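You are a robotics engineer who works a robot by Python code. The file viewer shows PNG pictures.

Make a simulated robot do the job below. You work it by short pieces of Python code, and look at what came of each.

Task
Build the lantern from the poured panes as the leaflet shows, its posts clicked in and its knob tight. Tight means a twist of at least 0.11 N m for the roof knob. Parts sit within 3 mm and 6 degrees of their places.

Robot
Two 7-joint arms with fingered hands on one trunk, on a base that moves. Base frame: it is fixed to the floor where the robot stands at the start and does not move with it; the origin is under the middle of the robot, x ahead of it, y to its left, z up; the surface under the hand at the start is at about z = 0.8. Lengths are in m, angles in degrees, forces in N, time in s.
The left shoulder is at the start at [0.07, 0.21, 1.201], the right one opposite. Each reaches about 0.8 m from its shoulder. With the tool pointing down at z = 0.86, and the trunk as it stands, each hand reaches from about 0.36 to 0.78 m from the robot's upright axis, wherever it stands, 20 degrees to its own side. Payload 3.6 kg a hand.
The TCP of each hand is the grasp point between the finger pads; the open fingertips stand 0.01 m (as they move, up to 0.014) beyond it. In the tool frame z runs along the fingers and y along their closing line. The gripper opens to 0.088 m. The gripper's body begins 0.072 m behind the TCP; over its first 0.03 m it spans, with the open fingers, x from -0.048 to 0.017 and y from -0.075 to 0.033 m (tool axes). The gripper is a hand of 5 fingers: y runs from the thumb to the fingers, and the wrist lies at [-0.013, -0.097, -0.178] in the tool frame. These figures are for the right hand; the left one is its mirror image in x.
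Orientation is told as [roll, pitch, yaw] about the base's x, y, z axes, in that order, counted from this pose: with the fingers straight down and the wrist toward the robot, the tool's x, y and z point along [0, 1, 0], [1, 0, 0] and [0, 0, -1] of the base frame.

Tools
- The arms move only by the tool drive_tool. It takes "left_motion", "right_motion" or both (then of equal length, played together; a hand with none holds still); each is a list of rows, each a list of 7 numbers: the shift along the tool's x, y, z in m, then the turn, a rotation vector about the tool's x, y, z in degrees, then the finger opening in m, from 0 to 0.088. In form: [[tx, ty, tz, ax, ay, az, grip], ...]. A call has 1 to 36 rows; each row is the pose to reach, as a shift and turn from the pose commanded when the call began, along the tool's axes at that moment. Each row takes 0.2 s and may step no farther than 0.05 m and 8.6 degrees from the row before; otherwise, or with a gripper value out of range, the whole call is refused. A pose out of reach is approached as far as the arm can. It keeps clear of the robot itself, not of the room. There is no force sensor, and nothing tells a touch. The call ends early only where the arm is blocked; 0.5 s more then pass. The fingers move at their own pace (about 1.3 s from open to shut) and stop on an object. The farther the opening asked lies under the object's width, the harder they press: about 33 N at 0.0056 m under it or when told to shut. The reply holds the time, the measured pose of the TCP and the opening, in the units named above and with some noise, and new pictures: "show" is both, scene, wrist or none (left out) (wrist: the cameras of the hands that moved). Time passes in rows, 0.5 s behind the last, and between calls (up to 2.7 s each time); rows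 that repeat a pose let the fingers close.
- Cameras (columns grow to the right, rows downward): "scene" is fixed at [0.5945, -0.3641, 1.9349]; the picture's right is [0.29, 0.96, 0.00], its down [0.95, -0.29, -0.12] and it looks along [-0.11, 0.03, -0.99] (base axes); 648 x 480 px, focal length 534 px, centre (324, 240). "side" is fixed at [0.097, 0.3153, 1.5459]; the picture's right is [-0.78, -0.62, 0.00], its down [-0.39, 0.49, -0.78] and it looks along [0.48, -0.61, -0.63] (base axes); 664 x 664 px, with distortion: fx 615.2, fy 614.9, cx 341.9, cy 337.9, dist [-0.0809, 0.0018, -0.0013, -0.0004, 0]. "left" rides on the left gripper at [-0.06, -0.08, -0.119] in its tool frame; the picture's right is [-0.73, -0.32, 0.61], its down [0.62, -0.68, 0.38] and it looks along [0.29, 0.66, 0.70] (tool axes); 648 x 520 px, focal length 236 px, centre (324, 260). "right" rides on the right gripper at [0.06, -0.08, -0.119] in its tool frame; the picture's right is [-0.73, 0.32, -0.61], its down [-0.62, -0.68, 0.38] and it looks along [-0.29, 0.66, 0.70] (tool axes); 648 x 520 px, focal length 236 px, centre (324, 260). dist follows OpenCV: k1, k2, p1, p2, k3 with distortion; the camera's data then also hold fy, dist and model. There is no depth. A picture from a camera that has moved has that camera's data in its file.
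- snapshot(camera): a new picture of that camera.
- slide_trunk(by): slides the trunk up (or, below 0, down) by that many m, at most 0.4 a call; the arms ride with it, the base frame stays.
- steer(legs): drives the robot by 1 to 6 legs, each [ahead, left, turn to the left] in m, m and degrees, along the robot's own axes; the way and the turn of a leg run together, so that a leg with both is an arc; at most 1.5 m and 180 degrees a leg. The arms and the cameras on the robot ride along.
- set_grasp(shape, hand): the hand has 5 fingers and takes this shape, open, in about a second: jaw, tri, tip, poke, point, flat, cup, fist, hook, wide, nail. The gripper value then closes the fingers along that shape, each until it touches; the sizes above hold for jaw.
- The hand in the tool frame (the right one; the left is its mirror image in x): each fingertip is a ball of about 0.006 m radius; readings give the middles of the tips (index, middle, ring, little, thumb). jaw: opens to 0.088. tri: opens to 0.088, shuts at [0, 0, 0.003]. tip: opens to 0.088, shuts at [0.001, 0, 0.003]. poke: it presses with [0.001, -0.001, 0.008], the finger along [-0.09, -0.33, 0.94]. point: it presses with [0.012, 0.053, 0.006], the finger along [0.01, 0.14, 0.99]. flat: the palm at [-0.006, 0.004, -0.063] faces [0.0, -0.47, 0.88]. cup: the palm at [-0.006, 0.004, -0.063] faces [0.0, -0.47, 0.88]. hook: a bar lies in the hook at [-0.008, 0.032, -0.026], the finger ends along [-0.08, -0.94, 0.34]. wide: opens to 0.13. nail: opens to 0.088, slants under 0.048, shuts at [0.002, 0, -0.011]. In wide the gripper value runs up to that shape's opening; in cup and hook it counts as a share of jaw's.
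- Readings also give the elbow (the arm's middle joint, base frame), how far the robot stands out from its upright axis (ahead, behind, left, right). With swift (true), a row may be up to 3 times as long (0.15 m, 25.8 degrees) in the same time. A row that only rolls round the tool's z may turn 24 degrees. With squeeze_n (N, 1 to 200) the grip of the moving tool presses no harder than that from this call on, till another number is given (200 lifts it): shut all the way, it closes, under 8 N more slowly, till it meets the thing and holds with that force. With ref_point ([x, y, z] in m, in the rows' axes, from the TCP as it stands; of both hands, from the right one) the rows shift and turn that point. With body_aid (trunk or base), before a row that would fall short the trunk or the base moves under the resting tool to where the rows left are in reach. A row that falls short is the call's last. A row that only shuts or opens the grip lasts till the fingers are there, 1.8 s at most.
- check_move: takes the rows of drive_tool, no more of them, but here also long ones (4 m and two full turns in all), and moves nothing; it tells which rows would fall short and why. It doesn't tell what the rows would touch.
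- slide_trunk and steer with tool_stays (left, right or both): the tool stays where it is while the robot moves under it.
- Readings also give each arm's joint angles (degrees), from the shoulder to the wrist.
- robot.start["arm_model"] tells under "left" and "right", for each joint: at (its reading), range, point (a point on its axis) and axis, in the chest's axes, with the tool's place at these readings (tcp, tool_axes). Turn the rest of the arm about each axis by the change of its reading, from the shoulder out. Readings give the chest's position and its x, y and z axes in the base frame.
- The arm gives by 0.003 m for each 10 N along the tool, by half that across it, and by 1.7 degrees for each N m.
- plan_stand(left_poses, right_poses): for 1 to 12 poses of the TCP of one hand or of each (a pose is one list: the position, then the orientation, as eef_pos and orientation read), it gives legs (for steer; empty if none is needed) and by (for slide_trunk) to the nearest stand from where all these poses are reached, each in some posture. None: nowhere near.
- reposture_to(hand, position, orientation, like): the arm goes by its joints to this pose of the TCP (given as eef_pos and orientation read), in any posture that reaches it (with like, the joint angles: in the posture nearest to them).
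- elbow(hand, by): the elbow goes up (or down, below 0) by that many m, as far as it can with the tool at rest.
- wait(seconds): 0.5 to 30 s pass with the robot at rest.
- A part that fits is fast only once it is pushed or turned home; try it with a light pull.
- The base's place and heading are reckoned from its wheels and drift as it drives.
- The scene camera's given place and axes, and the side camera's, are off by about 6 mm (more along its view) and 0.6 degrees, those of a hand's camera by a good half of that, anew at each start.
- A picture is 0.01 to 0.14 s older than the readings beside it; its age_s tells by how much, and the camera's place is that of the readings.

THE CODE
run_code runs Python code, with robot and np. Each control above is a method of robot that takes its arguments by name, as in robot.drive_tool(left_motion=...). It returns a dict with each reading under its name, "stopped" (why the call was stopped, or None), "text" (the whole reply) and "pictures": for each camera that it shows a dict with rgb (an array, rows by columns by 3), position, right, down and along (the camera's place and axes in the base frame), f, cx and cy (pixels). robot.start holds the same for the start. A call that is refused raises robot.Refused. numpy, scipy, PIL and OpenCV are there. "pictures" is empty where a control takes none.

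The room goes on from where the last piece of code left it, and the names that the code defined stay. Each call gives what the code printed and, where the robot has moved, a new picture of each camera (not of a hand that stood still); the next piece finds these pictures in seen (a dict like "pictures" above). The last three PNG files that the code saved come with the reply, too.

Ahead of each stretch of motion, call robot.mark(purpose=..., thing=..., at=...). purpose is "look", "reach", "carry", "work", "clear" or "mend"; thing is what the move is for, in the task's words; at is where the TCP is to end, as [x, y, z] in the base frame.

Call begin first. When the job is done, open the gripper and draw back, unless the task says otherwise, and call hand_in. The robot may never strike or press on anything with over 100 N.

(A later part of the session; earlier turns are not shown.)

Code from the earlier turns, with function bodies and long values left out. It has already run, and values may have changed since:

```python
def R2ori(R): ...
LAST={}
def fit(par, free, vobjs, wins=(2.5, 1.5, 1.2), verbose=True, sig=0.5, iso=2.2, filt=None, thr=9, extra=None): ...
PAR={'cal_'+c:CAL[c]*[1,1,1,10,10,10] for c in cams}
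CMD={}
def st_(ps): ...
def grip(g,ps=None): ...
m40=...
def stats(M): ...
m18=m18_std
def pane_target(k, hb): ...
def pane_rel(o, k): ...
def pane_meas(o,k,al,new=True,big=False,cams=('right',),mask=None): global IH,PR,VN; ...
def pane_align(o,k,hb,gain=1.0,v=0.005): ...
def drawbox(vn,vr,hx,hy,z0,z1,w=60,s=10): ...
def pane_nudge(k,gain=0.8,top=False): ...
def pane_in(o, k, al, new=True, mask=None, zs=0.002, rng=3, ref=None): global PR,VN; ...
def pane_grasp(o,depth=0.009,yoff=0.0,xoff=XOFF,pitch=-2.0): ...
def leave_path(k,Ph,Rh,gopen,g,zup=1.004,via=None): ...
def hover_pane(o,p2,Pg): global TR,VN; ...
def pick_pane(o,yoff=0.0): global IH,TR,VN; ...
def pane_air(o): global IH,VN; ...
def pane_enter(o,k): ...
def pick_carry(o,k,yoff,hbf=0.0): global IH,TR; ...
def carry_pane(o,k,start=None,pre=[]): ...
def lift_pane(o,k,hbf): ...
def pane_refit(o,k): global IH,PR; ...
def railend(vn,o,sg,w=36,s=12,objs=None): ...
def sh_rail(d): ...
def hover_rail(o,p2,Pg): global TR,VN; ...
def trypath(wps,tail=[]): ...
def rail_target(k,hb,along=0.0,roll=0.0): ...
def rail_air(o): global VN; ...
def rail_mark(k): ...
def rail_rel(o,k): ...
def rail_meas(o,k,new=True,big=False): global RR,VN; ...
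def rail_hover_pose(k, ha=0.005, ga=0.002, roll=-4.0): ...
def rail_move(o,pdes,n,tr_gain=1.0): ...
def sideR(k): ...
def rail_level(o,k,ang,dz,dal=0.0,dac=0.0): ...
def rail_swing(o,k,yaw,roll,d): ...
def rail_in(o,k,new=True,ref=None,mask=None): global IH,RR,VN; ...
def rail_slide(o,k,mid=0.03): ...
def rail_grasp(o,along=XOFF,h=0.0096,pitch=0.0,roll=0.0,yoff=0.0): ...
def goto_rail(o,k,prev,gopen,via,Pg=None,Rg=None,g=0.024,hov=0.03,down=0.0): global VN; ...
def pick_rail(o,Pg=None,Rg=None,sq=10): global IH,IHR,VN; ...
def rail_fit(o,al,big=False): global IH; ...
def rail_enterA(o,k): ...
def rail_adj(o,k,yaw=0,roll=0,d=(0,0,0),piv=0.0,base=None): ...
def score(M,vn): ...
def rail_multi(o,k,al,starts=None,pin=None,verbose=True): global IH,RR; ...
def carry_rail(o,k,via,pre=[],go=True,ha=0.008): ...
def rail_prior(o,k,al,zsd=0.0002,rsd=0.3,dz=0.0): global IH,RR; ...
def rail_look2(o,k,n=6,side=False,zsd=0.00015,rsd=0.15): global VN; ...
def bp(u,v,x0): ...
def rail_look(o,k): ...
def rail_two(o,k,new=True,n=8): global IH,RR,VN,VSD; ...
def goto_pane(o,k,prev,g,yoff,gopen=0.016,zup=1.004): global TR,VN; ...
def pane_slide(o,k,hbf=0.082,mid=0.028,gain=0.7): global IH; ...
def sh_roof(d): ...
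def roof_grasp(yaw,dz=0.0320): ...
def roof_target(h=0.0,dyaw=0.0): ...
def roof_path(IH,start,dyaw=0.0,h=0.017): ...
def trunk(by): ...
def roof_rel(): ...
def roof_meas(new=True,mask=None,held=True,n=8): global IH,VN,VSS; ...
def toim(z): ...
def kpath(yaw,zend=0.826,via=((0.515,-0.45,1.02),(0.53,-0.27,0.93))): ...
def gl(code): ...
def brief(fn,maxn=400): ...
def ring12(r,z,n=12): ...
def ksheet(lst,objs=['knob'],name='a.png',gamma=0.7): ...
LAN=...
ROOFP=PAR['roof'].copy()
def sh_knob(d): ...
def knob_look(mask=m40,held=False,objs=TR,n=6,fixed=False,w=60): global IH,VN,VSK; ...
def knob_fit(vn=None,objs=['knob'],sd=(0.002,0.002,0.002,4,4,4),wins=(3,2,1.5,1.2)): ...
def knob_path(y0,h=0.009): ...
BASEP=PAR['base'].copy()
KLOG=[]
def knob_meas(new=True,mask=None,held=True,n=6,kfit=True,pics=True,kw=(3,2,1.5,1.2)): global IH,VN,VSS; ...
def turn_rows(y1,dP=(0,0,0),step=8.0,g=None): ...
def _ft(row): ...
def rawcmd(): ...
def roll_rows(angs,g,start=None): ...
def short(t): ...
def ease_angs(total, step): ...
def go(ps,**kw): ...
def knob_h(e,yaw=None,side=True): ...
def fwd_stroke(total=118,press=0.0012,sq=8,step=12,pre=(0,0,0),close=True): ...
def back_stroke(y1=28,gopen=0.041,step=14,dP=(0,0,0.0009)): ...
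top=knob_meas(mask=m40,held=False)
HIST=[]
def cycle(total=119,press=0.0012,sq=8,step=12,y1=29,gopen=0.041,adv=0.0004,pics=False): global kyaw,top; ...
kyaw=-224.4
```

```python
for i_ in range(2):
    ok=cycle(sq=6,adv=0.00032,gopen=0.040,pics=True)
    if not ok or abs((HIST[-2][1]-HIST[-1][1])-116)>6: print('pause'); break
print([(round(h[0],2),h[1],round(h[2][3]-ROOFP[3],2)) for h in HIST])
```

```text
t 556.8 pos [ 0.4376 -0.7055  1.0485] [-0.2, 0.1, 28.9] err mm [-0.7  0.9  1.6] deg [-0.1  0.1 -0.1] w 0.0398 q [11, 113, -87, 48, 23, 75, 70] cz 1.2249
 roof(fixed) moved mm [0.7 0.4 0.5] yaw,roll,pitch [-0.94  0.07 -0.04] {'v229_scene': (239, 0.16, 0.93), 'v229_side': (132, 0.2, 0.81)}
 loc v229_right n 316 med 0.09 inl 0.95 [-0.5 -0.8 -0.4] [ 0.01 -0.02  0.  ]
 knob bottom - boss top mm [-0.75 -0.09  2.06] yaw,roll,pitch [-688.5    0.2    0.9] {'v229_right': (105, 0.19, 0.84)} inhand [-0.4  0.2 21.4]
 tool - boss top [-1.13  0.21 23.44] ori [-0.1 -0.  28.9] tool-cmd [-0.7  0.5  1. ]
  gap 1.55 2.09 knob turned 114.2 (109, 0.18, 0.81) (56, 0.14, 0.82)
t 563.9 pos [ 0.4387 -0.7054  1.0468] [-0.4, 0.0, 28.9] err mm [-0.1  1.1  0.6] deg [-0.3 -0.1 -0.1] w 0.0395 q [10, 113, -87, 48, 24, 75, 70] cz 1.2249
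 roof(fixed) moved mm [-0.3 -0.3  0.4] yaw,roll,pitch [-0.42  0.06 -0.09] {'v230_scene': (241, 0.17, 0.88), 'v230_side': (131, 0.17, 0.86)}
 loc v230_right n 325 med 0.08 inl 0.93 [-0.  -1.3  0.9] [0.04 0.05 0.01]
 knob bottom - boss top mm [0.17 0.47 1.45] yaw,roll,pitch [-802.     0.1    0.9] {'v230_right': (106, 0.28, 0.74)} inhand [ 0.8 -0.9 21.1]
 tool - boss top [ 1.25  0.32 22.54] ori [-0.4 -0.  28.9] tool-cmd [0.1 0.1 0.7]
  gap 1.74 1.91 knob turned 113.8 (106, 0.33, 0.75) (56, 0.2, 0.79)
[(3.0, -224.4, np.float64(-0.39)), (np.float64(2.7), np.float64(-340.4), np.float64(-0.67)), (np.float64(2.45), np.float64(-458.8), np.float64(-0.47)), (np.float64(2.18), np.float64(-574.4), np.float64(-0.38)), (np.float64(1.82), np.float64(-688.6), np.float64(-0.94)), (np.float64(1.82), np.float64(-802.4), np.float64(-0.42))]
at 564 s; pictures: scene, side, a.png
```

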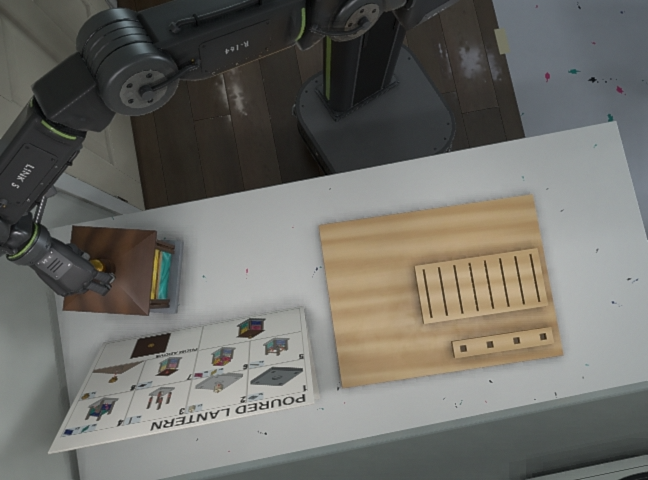

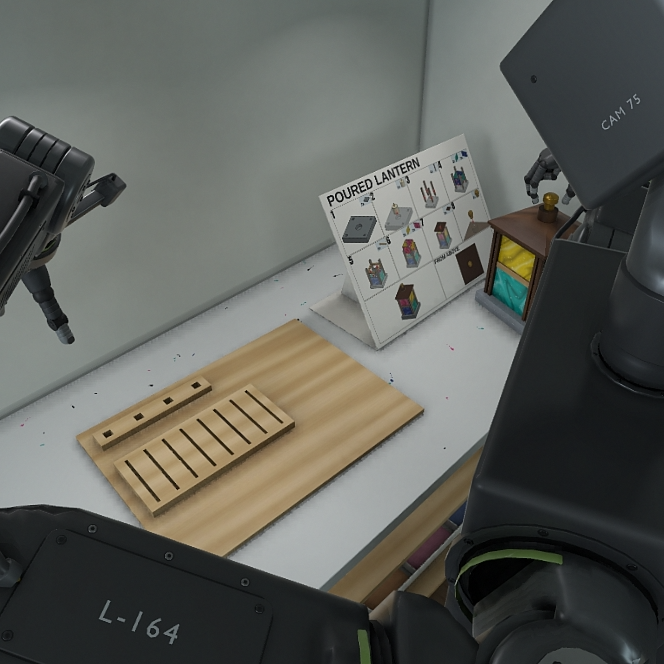

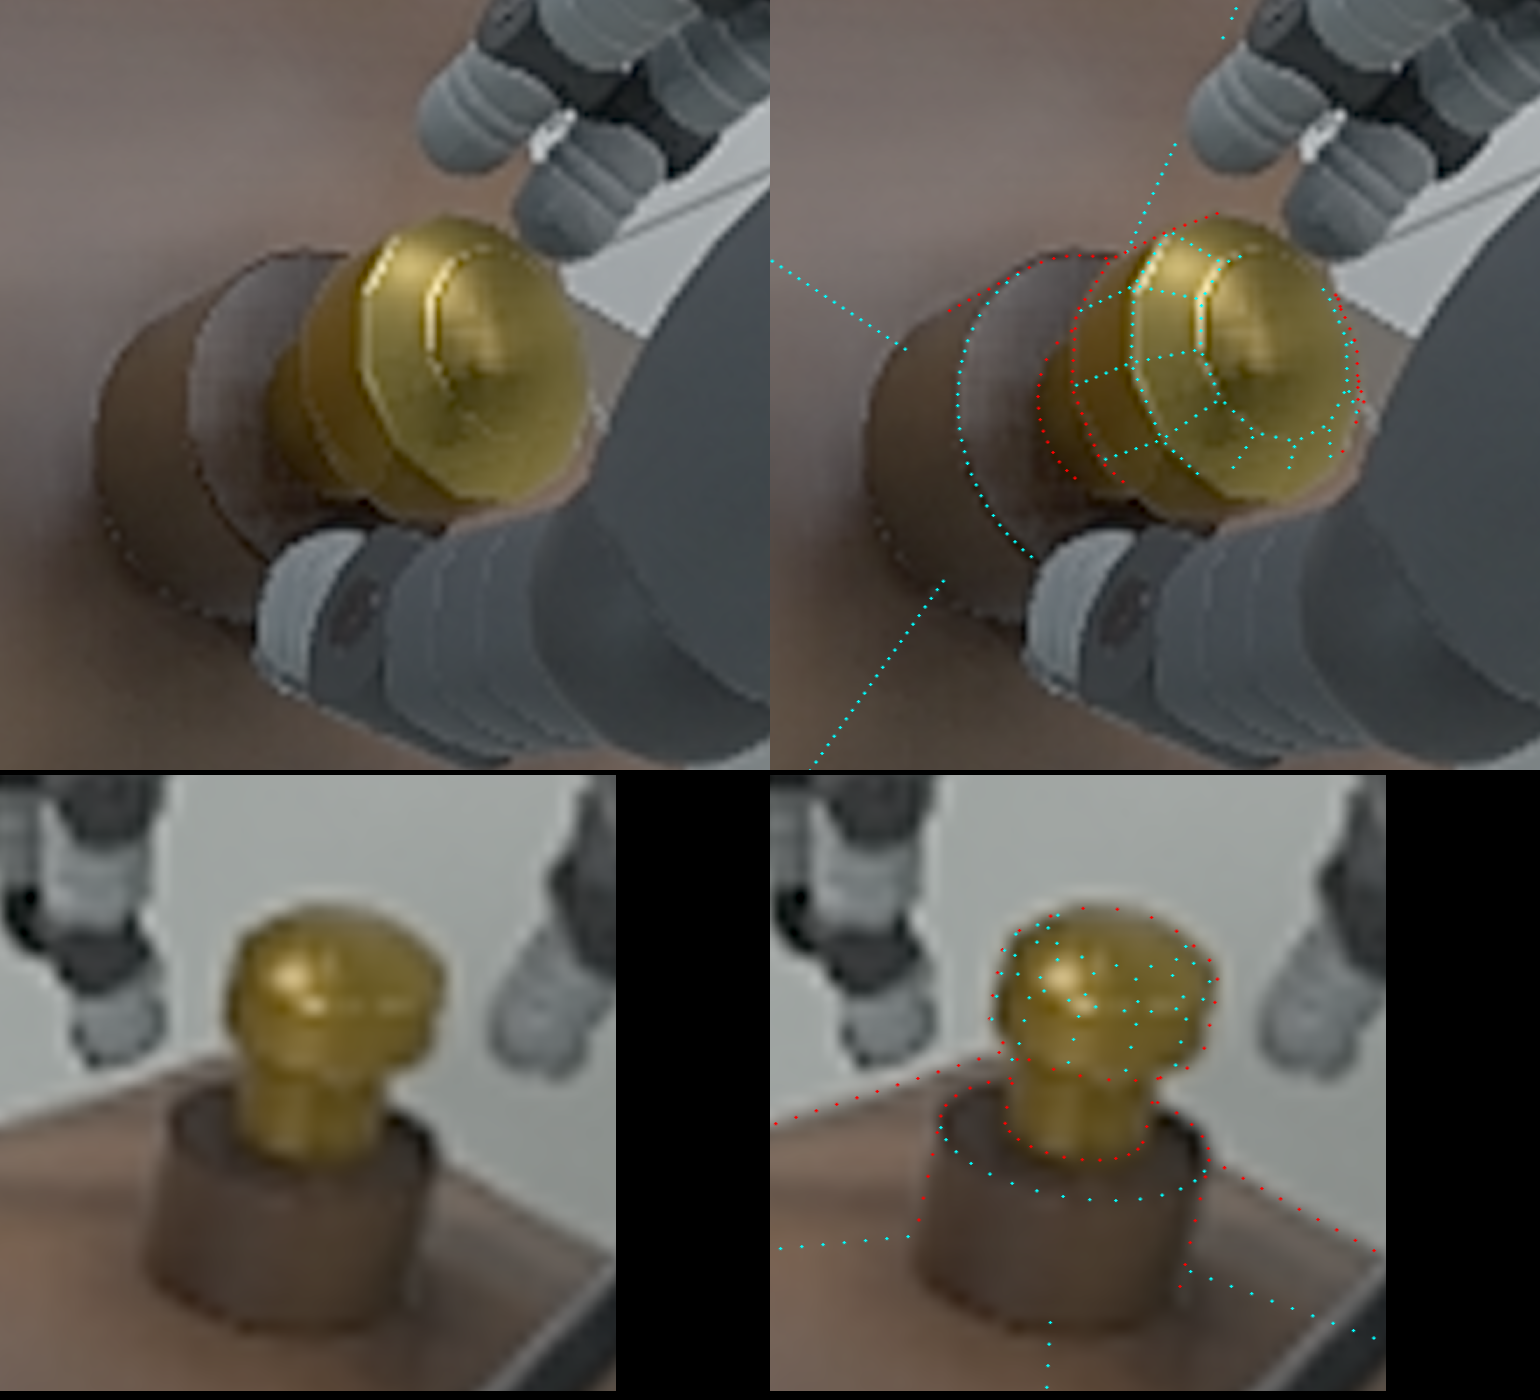

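```python
for i_ in range(2):
    ok=cycle(sq=6,adv=0.00028,gopen=0.040,pics=True)
    if not ok or abs((HIST[-2][1]-HIST[-1][1])-115)>4 or HIST[-1][2][3]-ROOFP[3]<-1.2: print('pause'); break
print([(round(float(h[0]),2),float(h[1]),round(float(h[2][3]-ROOFP[3]),2)) for h in HIST])
```

```text
t 570.9 pos [ 0.4382 -0.7083  1.0473] [-0.3, 0.0, 29.0] err mm [ 0.  -1.6  1.4] deg [-0.2 -0.  -0. ] w 0.0403 q [9, 113, -87, 47, 25, 75, 69] cz 1.2249
 roof(fixed) moved mm [0.5 0.3 0.4] yaw,roll,pitch [-0.94  0.08 -0.11] {'v231_scene': (235, 0.16, 0.92), 'v231_side': (126, 0.2, 0.77)}
 loc v231_right n 317 med 0.07 inl 0.94 [-1.  -0.4  0.2] [ 0.05  0.1  -0.07]
 knob bottom - boss top mm [-0.87 -0.12  1.45] yaw,roll,pitch [-914.     0.7   -1.1] {'v231_right': (134, 0.24, 0.74)} inhand [ 1.8  0.8 19.9]
 tool - boss top [-0.72 -1.98 21.39] ori [-0.3 -0.1 29. ] tool-cmd [-0.4 -1.5 -0.2]
  gap 1.05 1.44 knob turned 111.2 (140, 0.28, 0.68) (46, 0.21, 0.78)
t 577.7 pos [ 0.4376 -0.7058  1.0468] [-0.2, 0.2, 28.8] err mm [-1.  -0.1  0.8] deg [-0.2  0.2 -0.2] w 0.0398 q [7, 114, -87, 48, 27, 75, 68] cz 1.2248
 roof(fixed) moved mm [ 1.3 -0.3  0.5] yaw,roll,pitch [-0.39  0.06  0.08] {'v232_scene': (242, 0.16, 0.95), 'v232_side': (131, 0.18, 0.83)}
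 loc v232_right n 318 med 0.09 inl 0.96 [ 0.4 -0.7  0.6] [ 0.03 -0.04  0.02]
 knob bottom - boss top mm [-0.68  0.07  0.94] yaw,roll,pitch [-1027.7     0.9     0.4] {'v232_right': (113, 0.22, 0.81)} inhand [-0.4  0.3 21.2]
 tool - boss top [-1.08  0.35 22.1 ] ori [-0.1  0.1 28.8] tool-cmd [-0.2 -0.8  0.7]
  gap 0.62 1.05 knob turned 113.9 (109, 0.26, 0.76) (50, 0.18, 0.84)
[(3.0, -224.4, -0.39), (2.69, -340.4, -0.67), (2.45, -458.8, -0.47), (2.19, -574.4, -0.38), (1.82, -688.6, -0.94), (1.82, -802.4, -0.42), (1.25, -913.6, -0.94), (0.83, -1027.5, -0.39)]
at 578 s; pictures: scene, side, a.png
```

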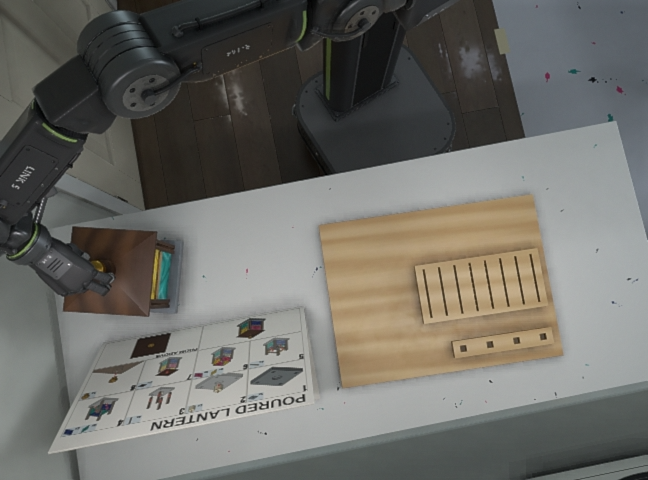

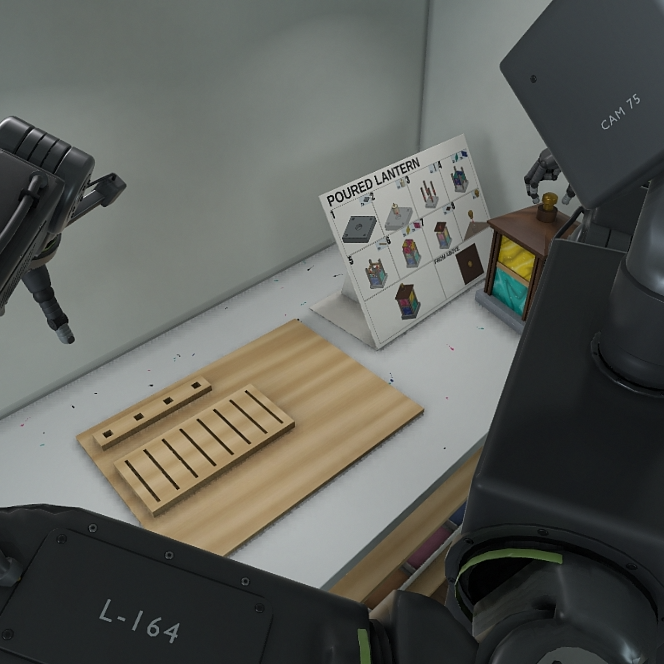

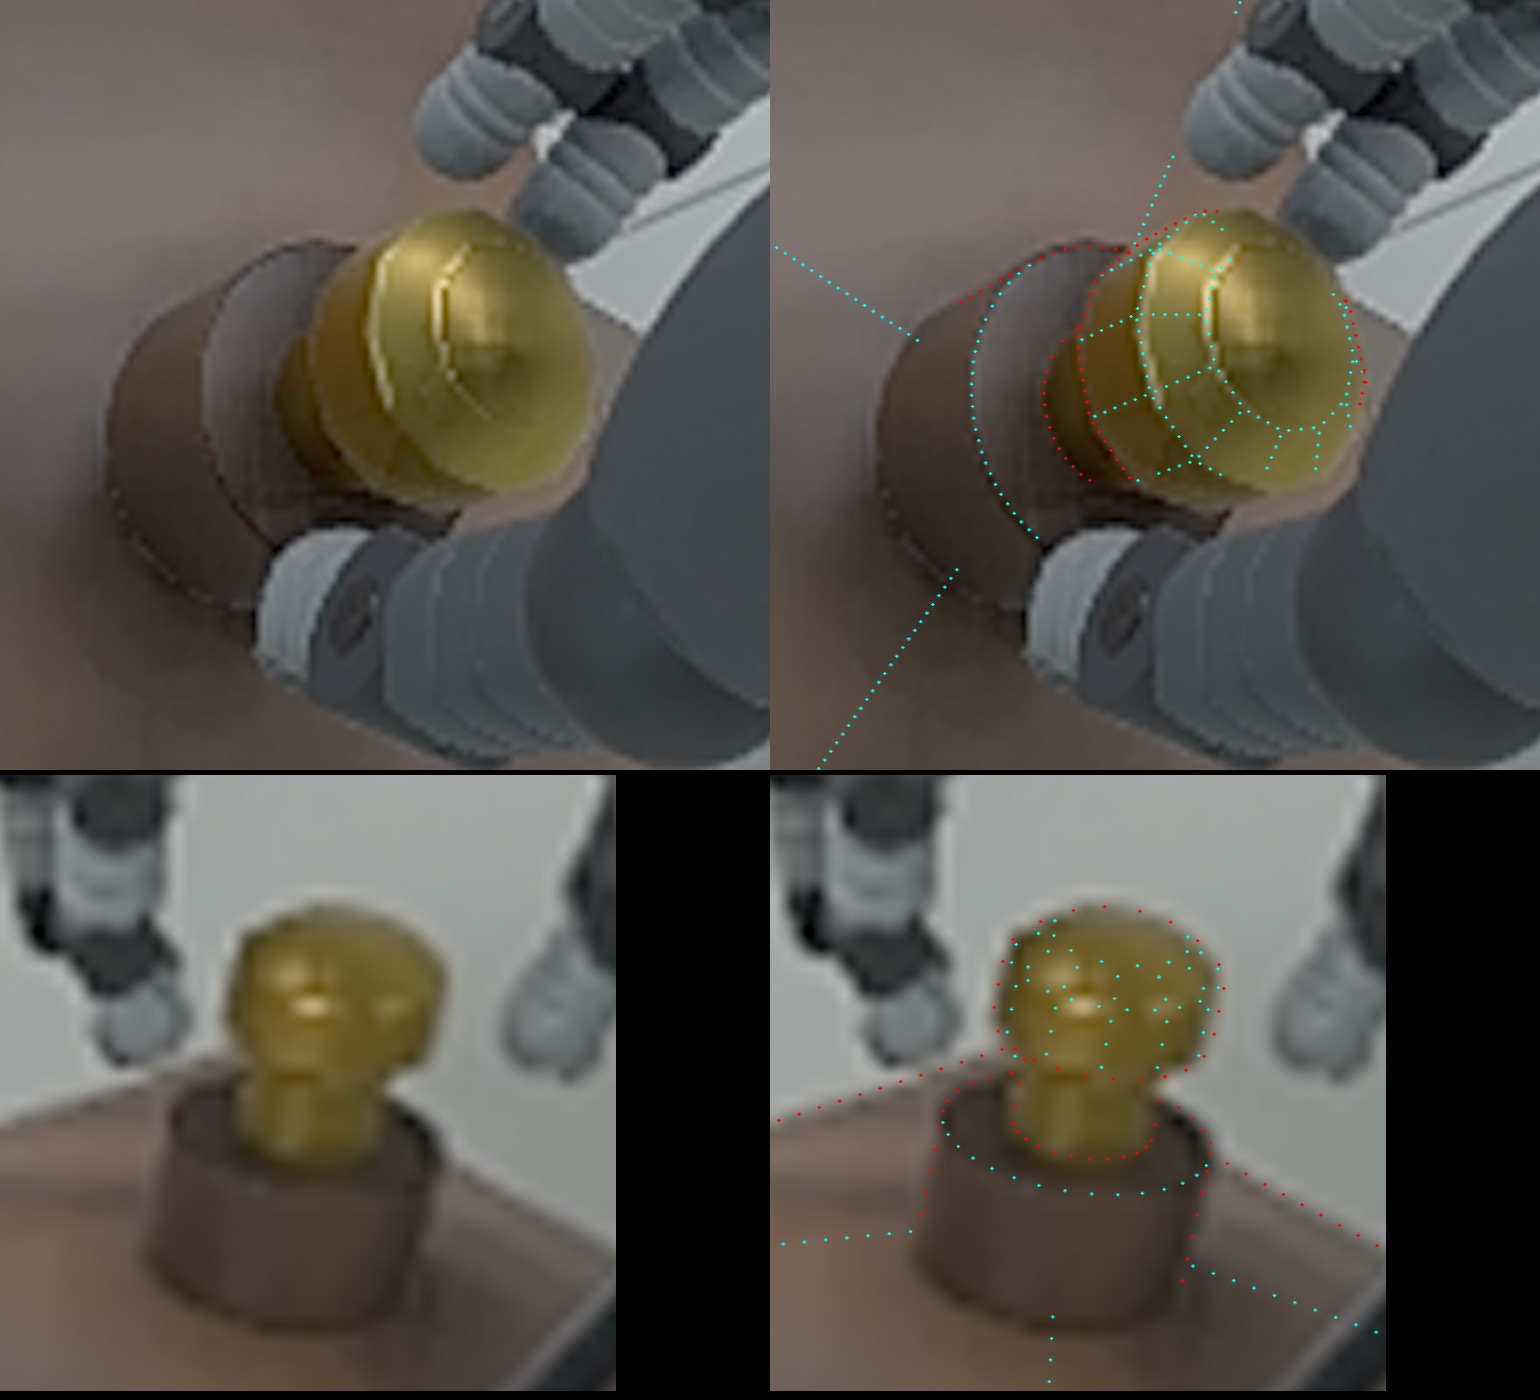

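```python
def part_turn(deg,first=False,press=0.0012,sq=6,step=10,pics=True,exp=None):
    global top,kyaw
    c=CMD['right']; p=[]; s=dict(c)
    if first: p=grip(0.0)
    s=dict(P=c['P']-[0,0,press],R=c['R'],g=0.0)
    p+=roll_rows(ease_angs(-deg,step),0.0,start=s)
    go(p,squeeze_n=sq)
    print('  tips',np.round(np.array(LAST['right_fingertips'])[[0,1,4]]*1000,1).tolist())
    e=KLOG[-1]
    PAR['knob']=np.r_[e['top']+[0,0,HIST[-1][0]/1000],kyaw-((deg-(4 if first else 0)) if exp is None else exp),0,0]
    top=knob_meas(mask=m18,held=False,pics=pics); r=knob_h(KLOG[-1],side=R2ori(KLOG[-1]['Rt'])[2]>-55)
    k2=(r[0][1]+KLOG[-1]['knob'][3])/2; turned=kyaw-k2
    print('  gap',[x[0] for x in r],'knob turned',round(turned,1),'of',deg,r[0][2]); kyaw=k2
    return turned,KLOG[-1]['roof'][3]-ROOFP[3]
for i_,dg in enumerate([40,40,38.5]):
    tn,ry=part_turn(dg,first=(i_==0),press=0.0012 if i_==0 else 0.0)
    if abs(tn-(dg-(5 if i_==0 else 0)))>4 or ry<-1.3: print('pause'); break
```

```text
t 580.2 pos [ 0.4374 -0.7053  1.0455] [0.1, -0.1, -11.1] err mm [-1.2  0.4  0.7] deg [ 0.2 -0.  -0.1] w 0.0236 q [4, 127, -88, 78, 44, 41, 85] cz 1.2247
  tips [[6.9, 15.9, 2.7], [-7.7, 17.6, 2.6], [-1.1, -16.2, 1.6]]
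 roof(fixed) moved mm [ 1.1 -0.5  0.4] yaw,roll,pitch [-0.5   0.   -0.02] {'v233_scene': (224, 0.15, 0.92), 'v233_side': (129, 0.17, 0.76)}
 loc v233_right n 404 med 0.05 inl 0.96 [-0.1  0.1 -1. ] [ 0.07 -0.05 -0.06]
 knob bottom - boss top mm [-0.02  0.37  0.87] yaw,roll,pitch [-1061.3     0.9     0.2] {'v233_right': (63, 0.38, 0.68)} inhand [-0.8  0.5 19.5]
 tool - boss top [-0.37  1.29 20.38] ori [  0.   -0.1 -11. ] tool-cmd [ 0.2 -0.  -0. ]
  gap [np.float64(1.19), np.float64(1.13)] knob turned 31.7 of 40 (62, 0.32, 0.68)
t 581.9 pos [ 0.4375 -0.7053  1.0454] [0.1, 0.1, -50.8] err mm [-1.1  0.4  0.6] deg [0.2 0.1 0.2] w 0.0237 q [-7, 135, -80, 93, 60, 12, 107] cz 1.2248
  tips [[6.5, 17.2, 3.3], [-6.9, 17.4, 2.5], [1.0, -17.2, 2.2]]
 roof(fixed) moved mm [1.  0.5 0.7] yaw,roll,pitch [-0.91  0.06  0.13] {'v234_scene': (225, 0.18, 0.85), 'v234_side': (102, 0.17, 0.8)}
 loc v234_right n 412 med 0.09 inl 0.86 [-0.2  0.4 -0.5] [-0.05  0.07 -0.02]
 knob bottom - boss top mm [-0.14 -0.3   0.07] yaw,roll,pitch [-1100.9     0.1     0.1] {'v234_right': (61, 0.2, 0.7)} inhand [ 0.1  1.  19.9]
 tool - boss top [-0.81  0.35 19.97] ori [  0.    0.1 -50.8] tool-cmd [-0.2 -0.1 -0.1]
  gap [np.float64(0.58), np.float64(0.67)] knob turned 41.3 of 40 (60, 0.23, 0.75)
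t 583.7 pos [ 0.4398 -0.7052  1.0454] [0.0, 0.0, -89.3] err mm [1.2 0.5 0.6] deg [0.1 0.1 0.2] w 0.024 q [-52, 146, -77, 94, 70, 21, 159] cz 1.2256
  tips [[6.8, 15.7, 2.8], [-7.7, 18.2, 2.5], [-0.6, -17.3, 1.6]]
 roof(fixed) moved mm [0.3 0.3 0.4] yaw,roll,pitch [-1.19  0.37  0.15] {'v235_scene': (200, 0.18, 0.8), 'v235_side': (43, 0.23, 0.72)}
 loc v235_right n 339 med 0.07 inl 0.96 [ 0.4 -0.9  0.7] [-0.26 -0.05 -0.02]
 knob bottom - boss top mm [0.51 0.65 1.26] yaw,roll,pitch [-1141.2     0.9     0.2] {'v235_right': (53, 0.15, 0.74)} inhand [-0.6  0.4 19.4]
 tool - boss top [ 1.15  1.01 20.71] ori [ -0.1   0.1 -89.3] tool-cmd [1.  0.2 0.3]
  gap [np.float64(1.48)] knob turned 42.9 of 38.5 (58, 0.27, 0.67)
pause
at 584 s; pictures: scene, right, side, a.png
```

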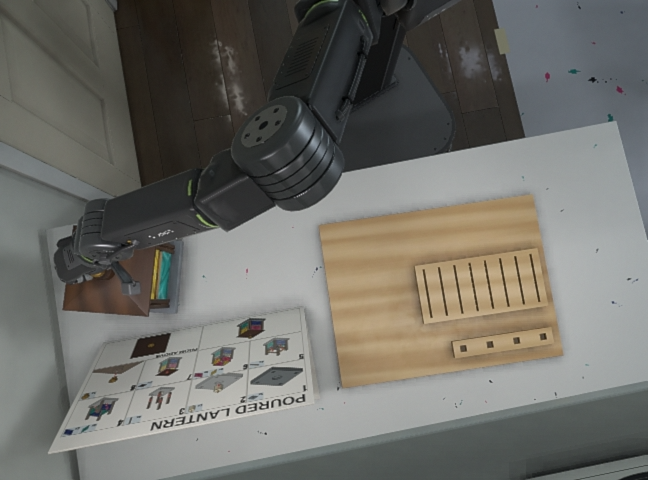

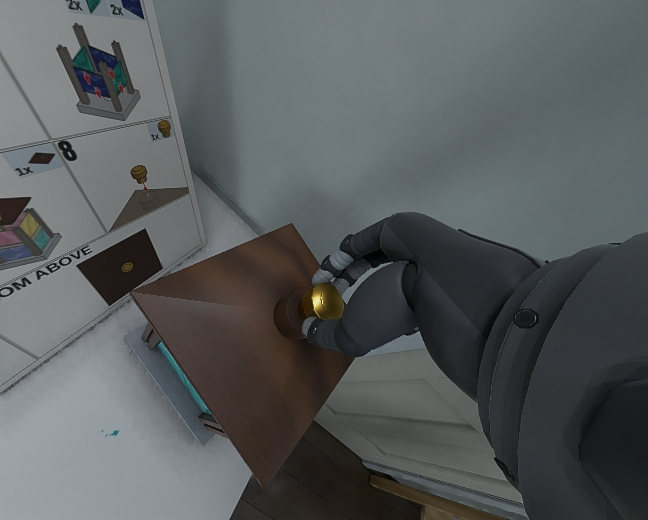

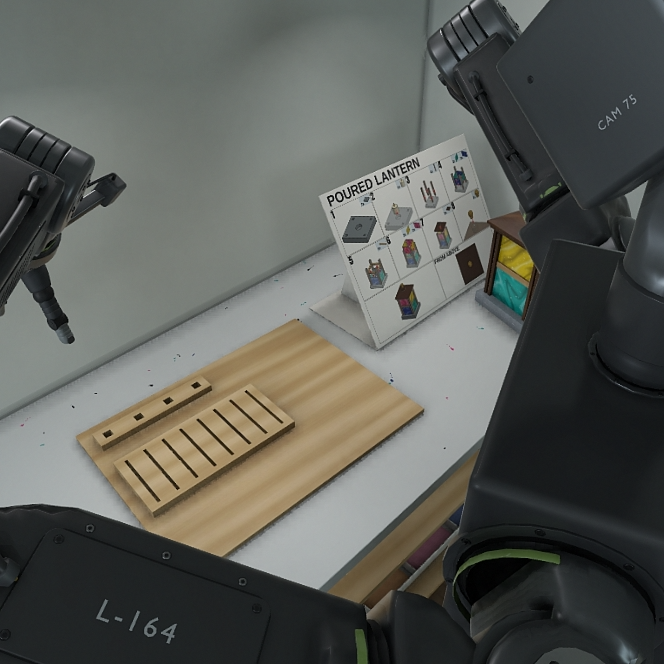

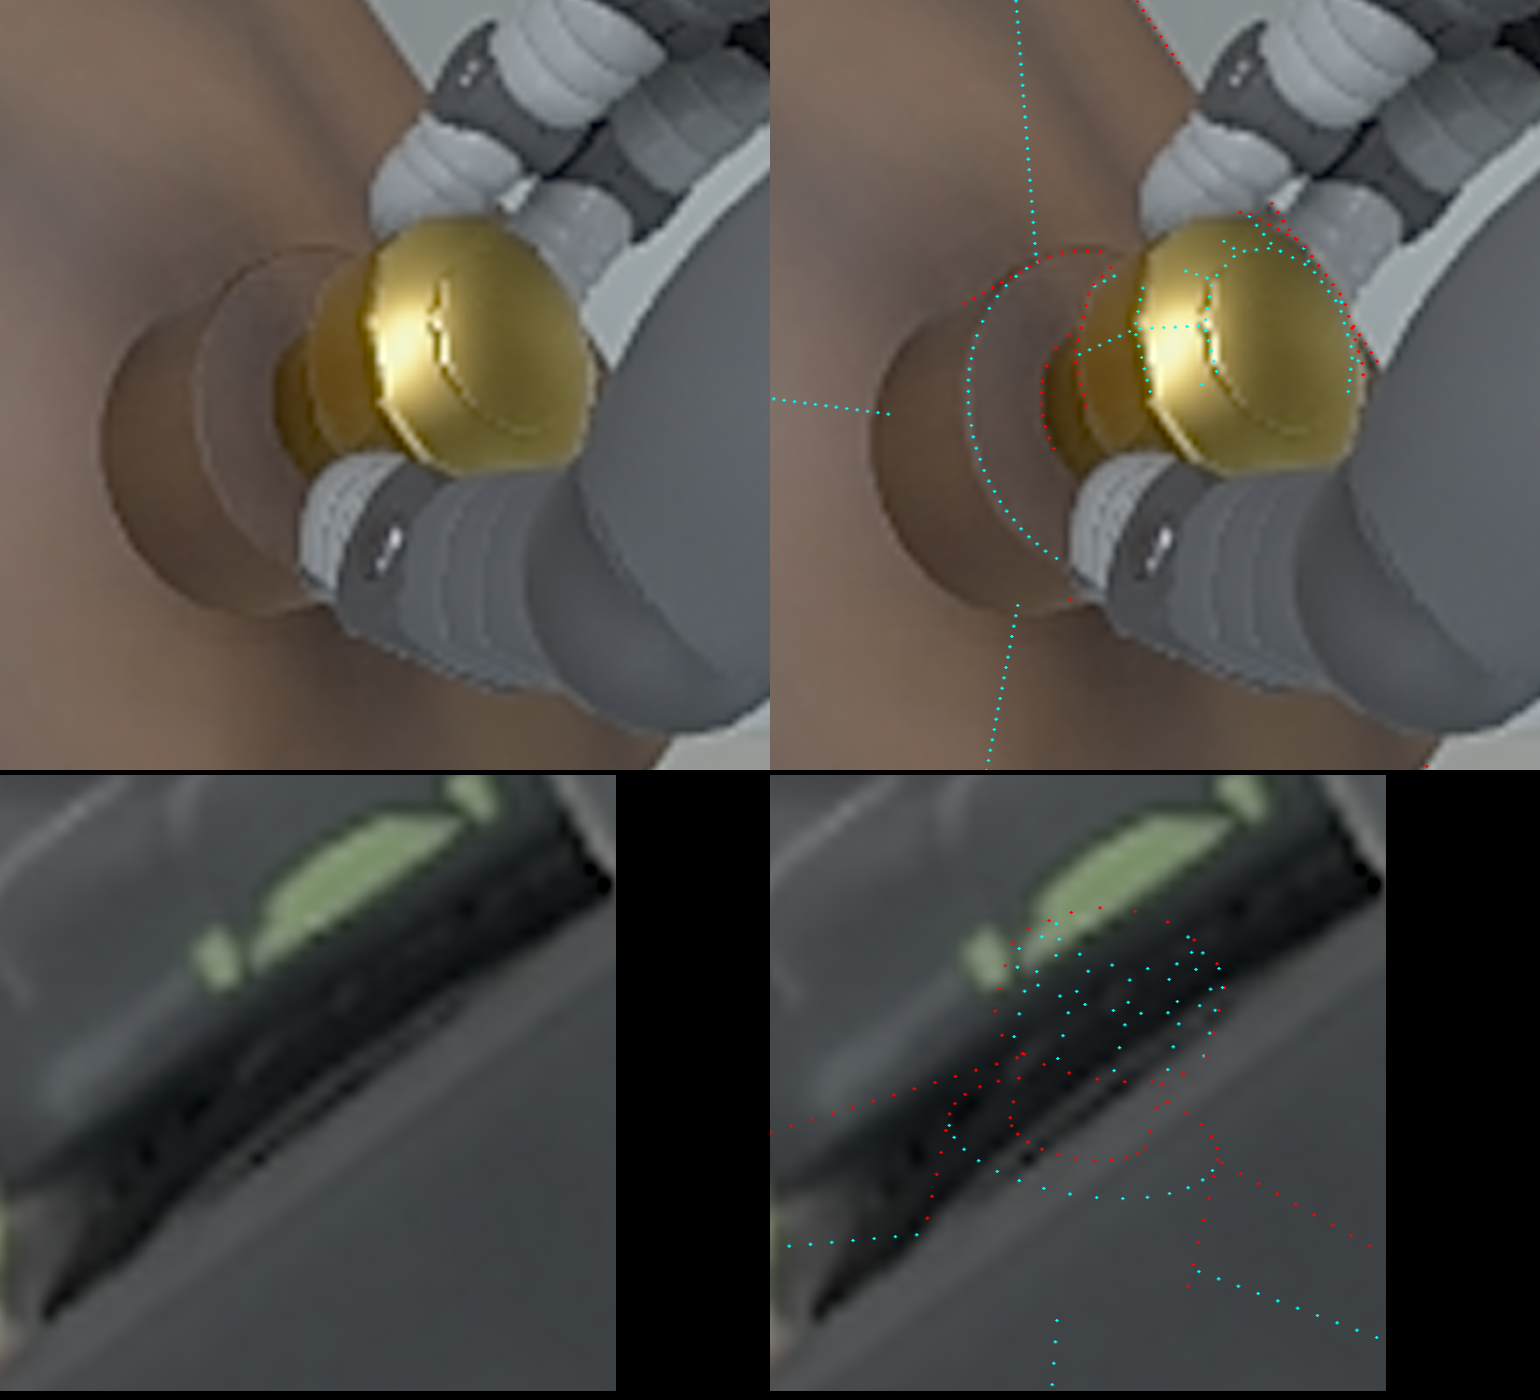

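```python
def regrip(y1=29,dz=0.0012,gopen=0.040):
    global top,kyaw
    back_stroke(y1,gopen=gopen,dP=(0,0,dz))
    PAR['knob']=np.r_[KLOG[-1]['top']+[0,0,max(HIST[-1][0]-0.3,0)/1000],kyaw,0,0]
    top=knob_meas(mask=m40,held=False); r=knob_h(KLOG[-1])
    k2=r[0][1]; print('  gap',r[0][0],r[1][0],'knob yaw',k2,'since last regrip',round(HIST[-1][1]-k2,1),r[0][2],r[1][2]); kyaw=k2
    HIST.append(((r[0][0]+r[1][0])/2,kyaw,KLOG[-1]['roof'].copy()))
kyaw=-1141.5
regrip()
def base_now():
    sv=PAR['base'].copy()
    M,SD=fit(PAR,{'base':([0,1,3],None,[0.003,0.003,3])},{v_:(['base'],LAN+['knob']) for v_ in VSS},wins=(2,1.5,1.2),verbose=False,thr=5)
    o=PAR['base'].copy(); PAR['base']=sv
    print('  base moved mm',np.round((o[:2]-BASEP[:2])*1000,2),'yaw',round(o[3]-BASEP[3],2),stats(M)); return o
base_now()
```

```text
t 587.5 pos [ 0.4383 -0.7056  1.0468] [-0.3, 0.2, 29.1] err mm [-0.3  0.1  0.8] deg [-0.3  0.1  0.1] w 0.0403 q [5, 114, -86, 49, 29, 75, 68] cz 1.2246
 roof(fixed) moved mm [0.6 0.2 0.4] yaw,roll,pitch [-1.08  0.15 -0.05] {'v236_scene': (234, 0.16, 0.93), 'v236_side': (129, 0.22, 0.78)}
 loc v236_right n 316 med 0.07 inl 0.97 [-0.5 -0.6 -0.4] [0.01 0.02 0.08]
 knob bottom - boss top mm [-0.3   0.11  0.71] yaw,roll,pitch [-1143.1    -0.6     0.4] {'v236_right': (107, 0.25, 0.75)} inhand [ 0.1 -1.3 20.8]
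 tool - boss top [ 0.87  0.78 21.47] ori [-0.3  0.1 29. ] tool-cmd [ 0.9  0.  -0.1]
  gap 0.83 0.92 knob yaw -1143.7 since last regrip 116.2 (104, 0.27, 0.76) (56, 0.16, 0.84)
  base moved mm [-0.11  0.08] yaw -0.03 {'v236_scene': (121, 0.24, 0.74), 'v236_side': (103, 0.28, 0.75)}
at 588 s; pictures: scene, right, side, a.png
```

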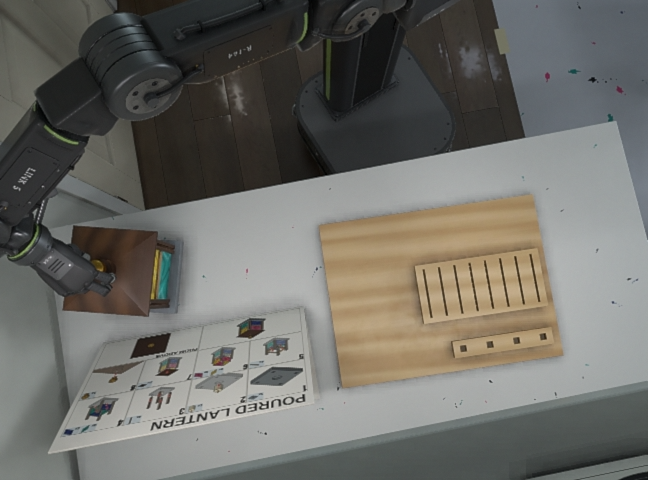

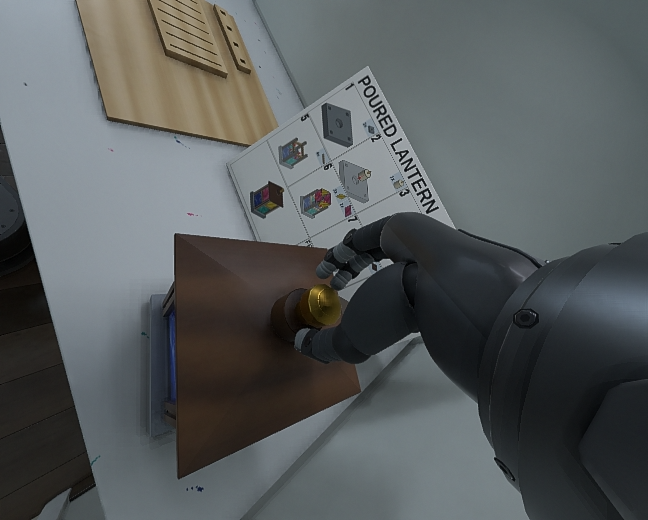

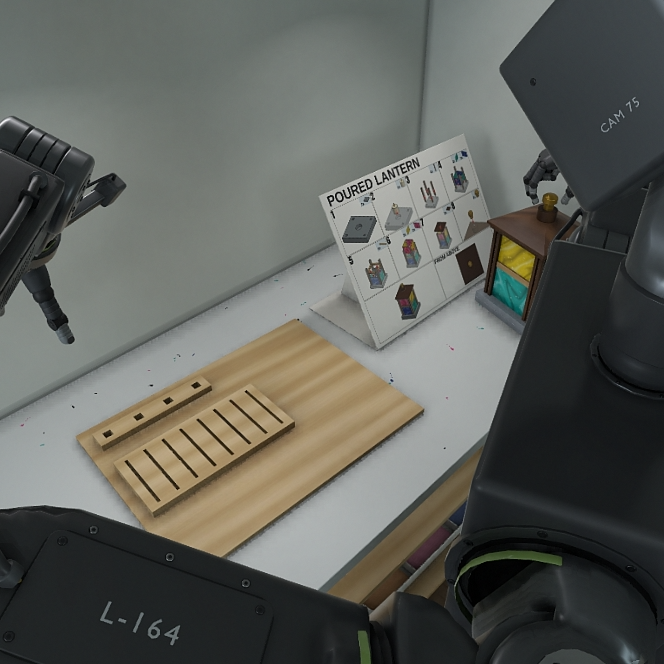

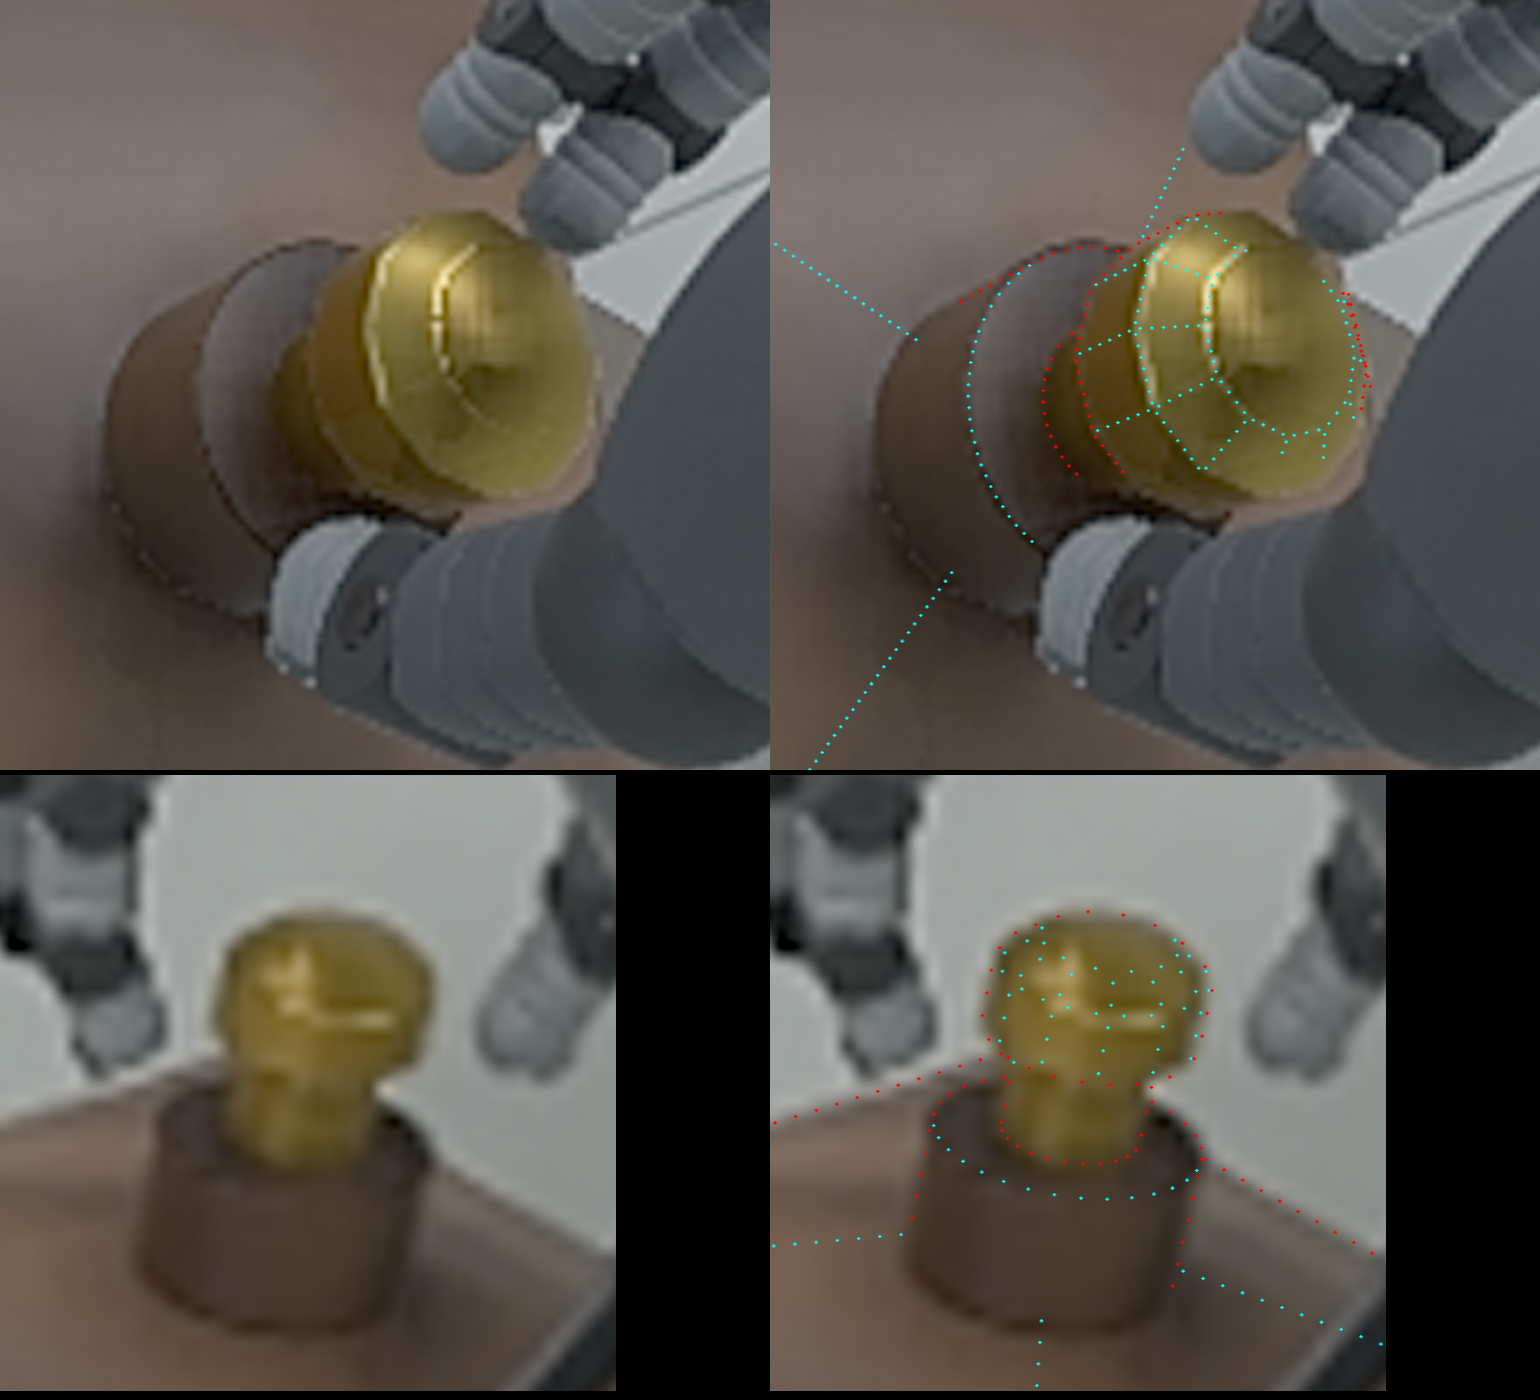

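```python
for i_,dg in enumerate([40,40,38.5]):
    tn,ry=part_turn(dg,first=(i_==0),press=0.0014 if i_==0 else 0.0)
    if abs(tn-(dg-(5 if i_==0 else 0)))>4.5 or ry<-1.6: print('pause'); break
```

```text
t 590.0 pos [ 0.4387 -0.7048  1.0449] [0.0, -0.1, -11.0] err mm [0.1 0.9 0.3] deg [ 0.1  0.  -0. ] w 0.0209 q [3, 127, -88, 78, 46, 41, 83] cz 1.225
  tips [[6.8, 15.5, 2.7], [-7.4, 16.4, 2.4], [0.3, -17.9, 2.9]]
 roof(fixed) moved mm [ 0.4 -0.   0.3] yaw,roll,pitch [-1.02  0.06 -0.09] {'v237_scene': (229, 0.18, 0.91), 'v237_side': (129, 0.18, 0.77)}
 loc v237_right n 405 med 0.06 inl 0.95 [0.5 0.4 0.6] [ 0.13 -0.05 -0.04]
 knob bottom - boss top mm [0.11 0.31 1.07] yaw,roll,pitch [-1178.7     0.6     0.6] {'v237_right': (69, 0.22, 0.8)} inhand [-1.6 -0.6 18.9]
 tool - boss top [ 0.91  1.78 19.96] ori [  0.1  -0.3 -10.9] tool-cmd [ 0.8  0.9 -0.3]
  gap [np.float64(0.99), np.float64(1.17)] knob turned 34.8 of 40 (65, 0.25, 0.8)
t 591.6 pos [ 0.4379 -0.7067  1.0441] [0.0, 0.0, -51.0] err mm [-0.7 -1.  -0.5] deg [ 0.1  0.1 -0. ] w 0.0206 q [-7, 135, -81, 93, 62, 12, 105] cz 1.225
  tips [[7.8, 15.2, 3.1], [-7.5, 17.3, 4.4], [1.2, -18.3, 2.2]]
 roof(fixed) moved mm [-0.6 -0.2  0.4] yaw,roll,pitch [-0.45 -0.03 -0.05] {'v238_scene': (211, 0.19, 0.9), 'v238_side': (102, 0.14, 0.85)}
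 loc v238_right n 414 med 0.09 inl 0.94 [-0.   0.4 -0.7] [ 0.02  0.07 -0.02]
 knob bottom - boss top mm [0.16 0.08 0.69] yaw,roll,pitch [-1219.1     0.4     0.2] {'v238_right': (50, 0.19, 0.86)} inhand [-0.7 -0.2 18.8]
 tool - boss top [ 0.84  0.4  19.52] ori [ -0.1  -0.1 -51. ] tool-cmd [-0.3 -0.6 -0.6]
  gap [np.float64(0.47), np.float64(0.93)] knob turned 38.8 of 40 (49, 0.17, 0.86)
t 593.2 pos [ 0.4394 -0.7061  1.0451] [0.1, 0.0, -89.2] err mm [ 0.8 -0.4  0.5] deg [ 0.1 -0.   0.3] w 0.021 q [-52, 146, -77, 93, 70, 21, 159] cz 1.2257
  tips [[7.8, 15.2, 3.1], [-7.5, 17.3, 4.4], [0.6, -18.3, 1.3]]
 roof(fixed) moved mm [-0.5  0.   0.2] yaw,roll,pitch [-0.55 -0.01 -0.1 ] {'v239_scene': (202, 0.22, 0.8), 'v239_side': (49, 0.24, 0.67)}
 loc v239_right n 336 med 0.06 inl 0.93 [ 0.2  2.9 -0. ] [-0.01  0.09 -0.03]
 knob bottom - boss top mm [0.33 0.08 0.77] yaw,roll,pitch [-1259.4    -0.9     1.2] {'v239_right': (60, 0.32, 0.68)} inhand [-1.5  0.2 19.1]
 tool - boss top [ 1.82  0.38 19.87] ori [ -0.1  -0.2 -89.4] tool-cmd [ 0.8 -0.4 -0.5]
  gap [np.float64(0.37)] knob turned 42.9 of 38.5 (45, 0.2, 0.82)
at 593 s; pictures: scene, right, side, a.png
```

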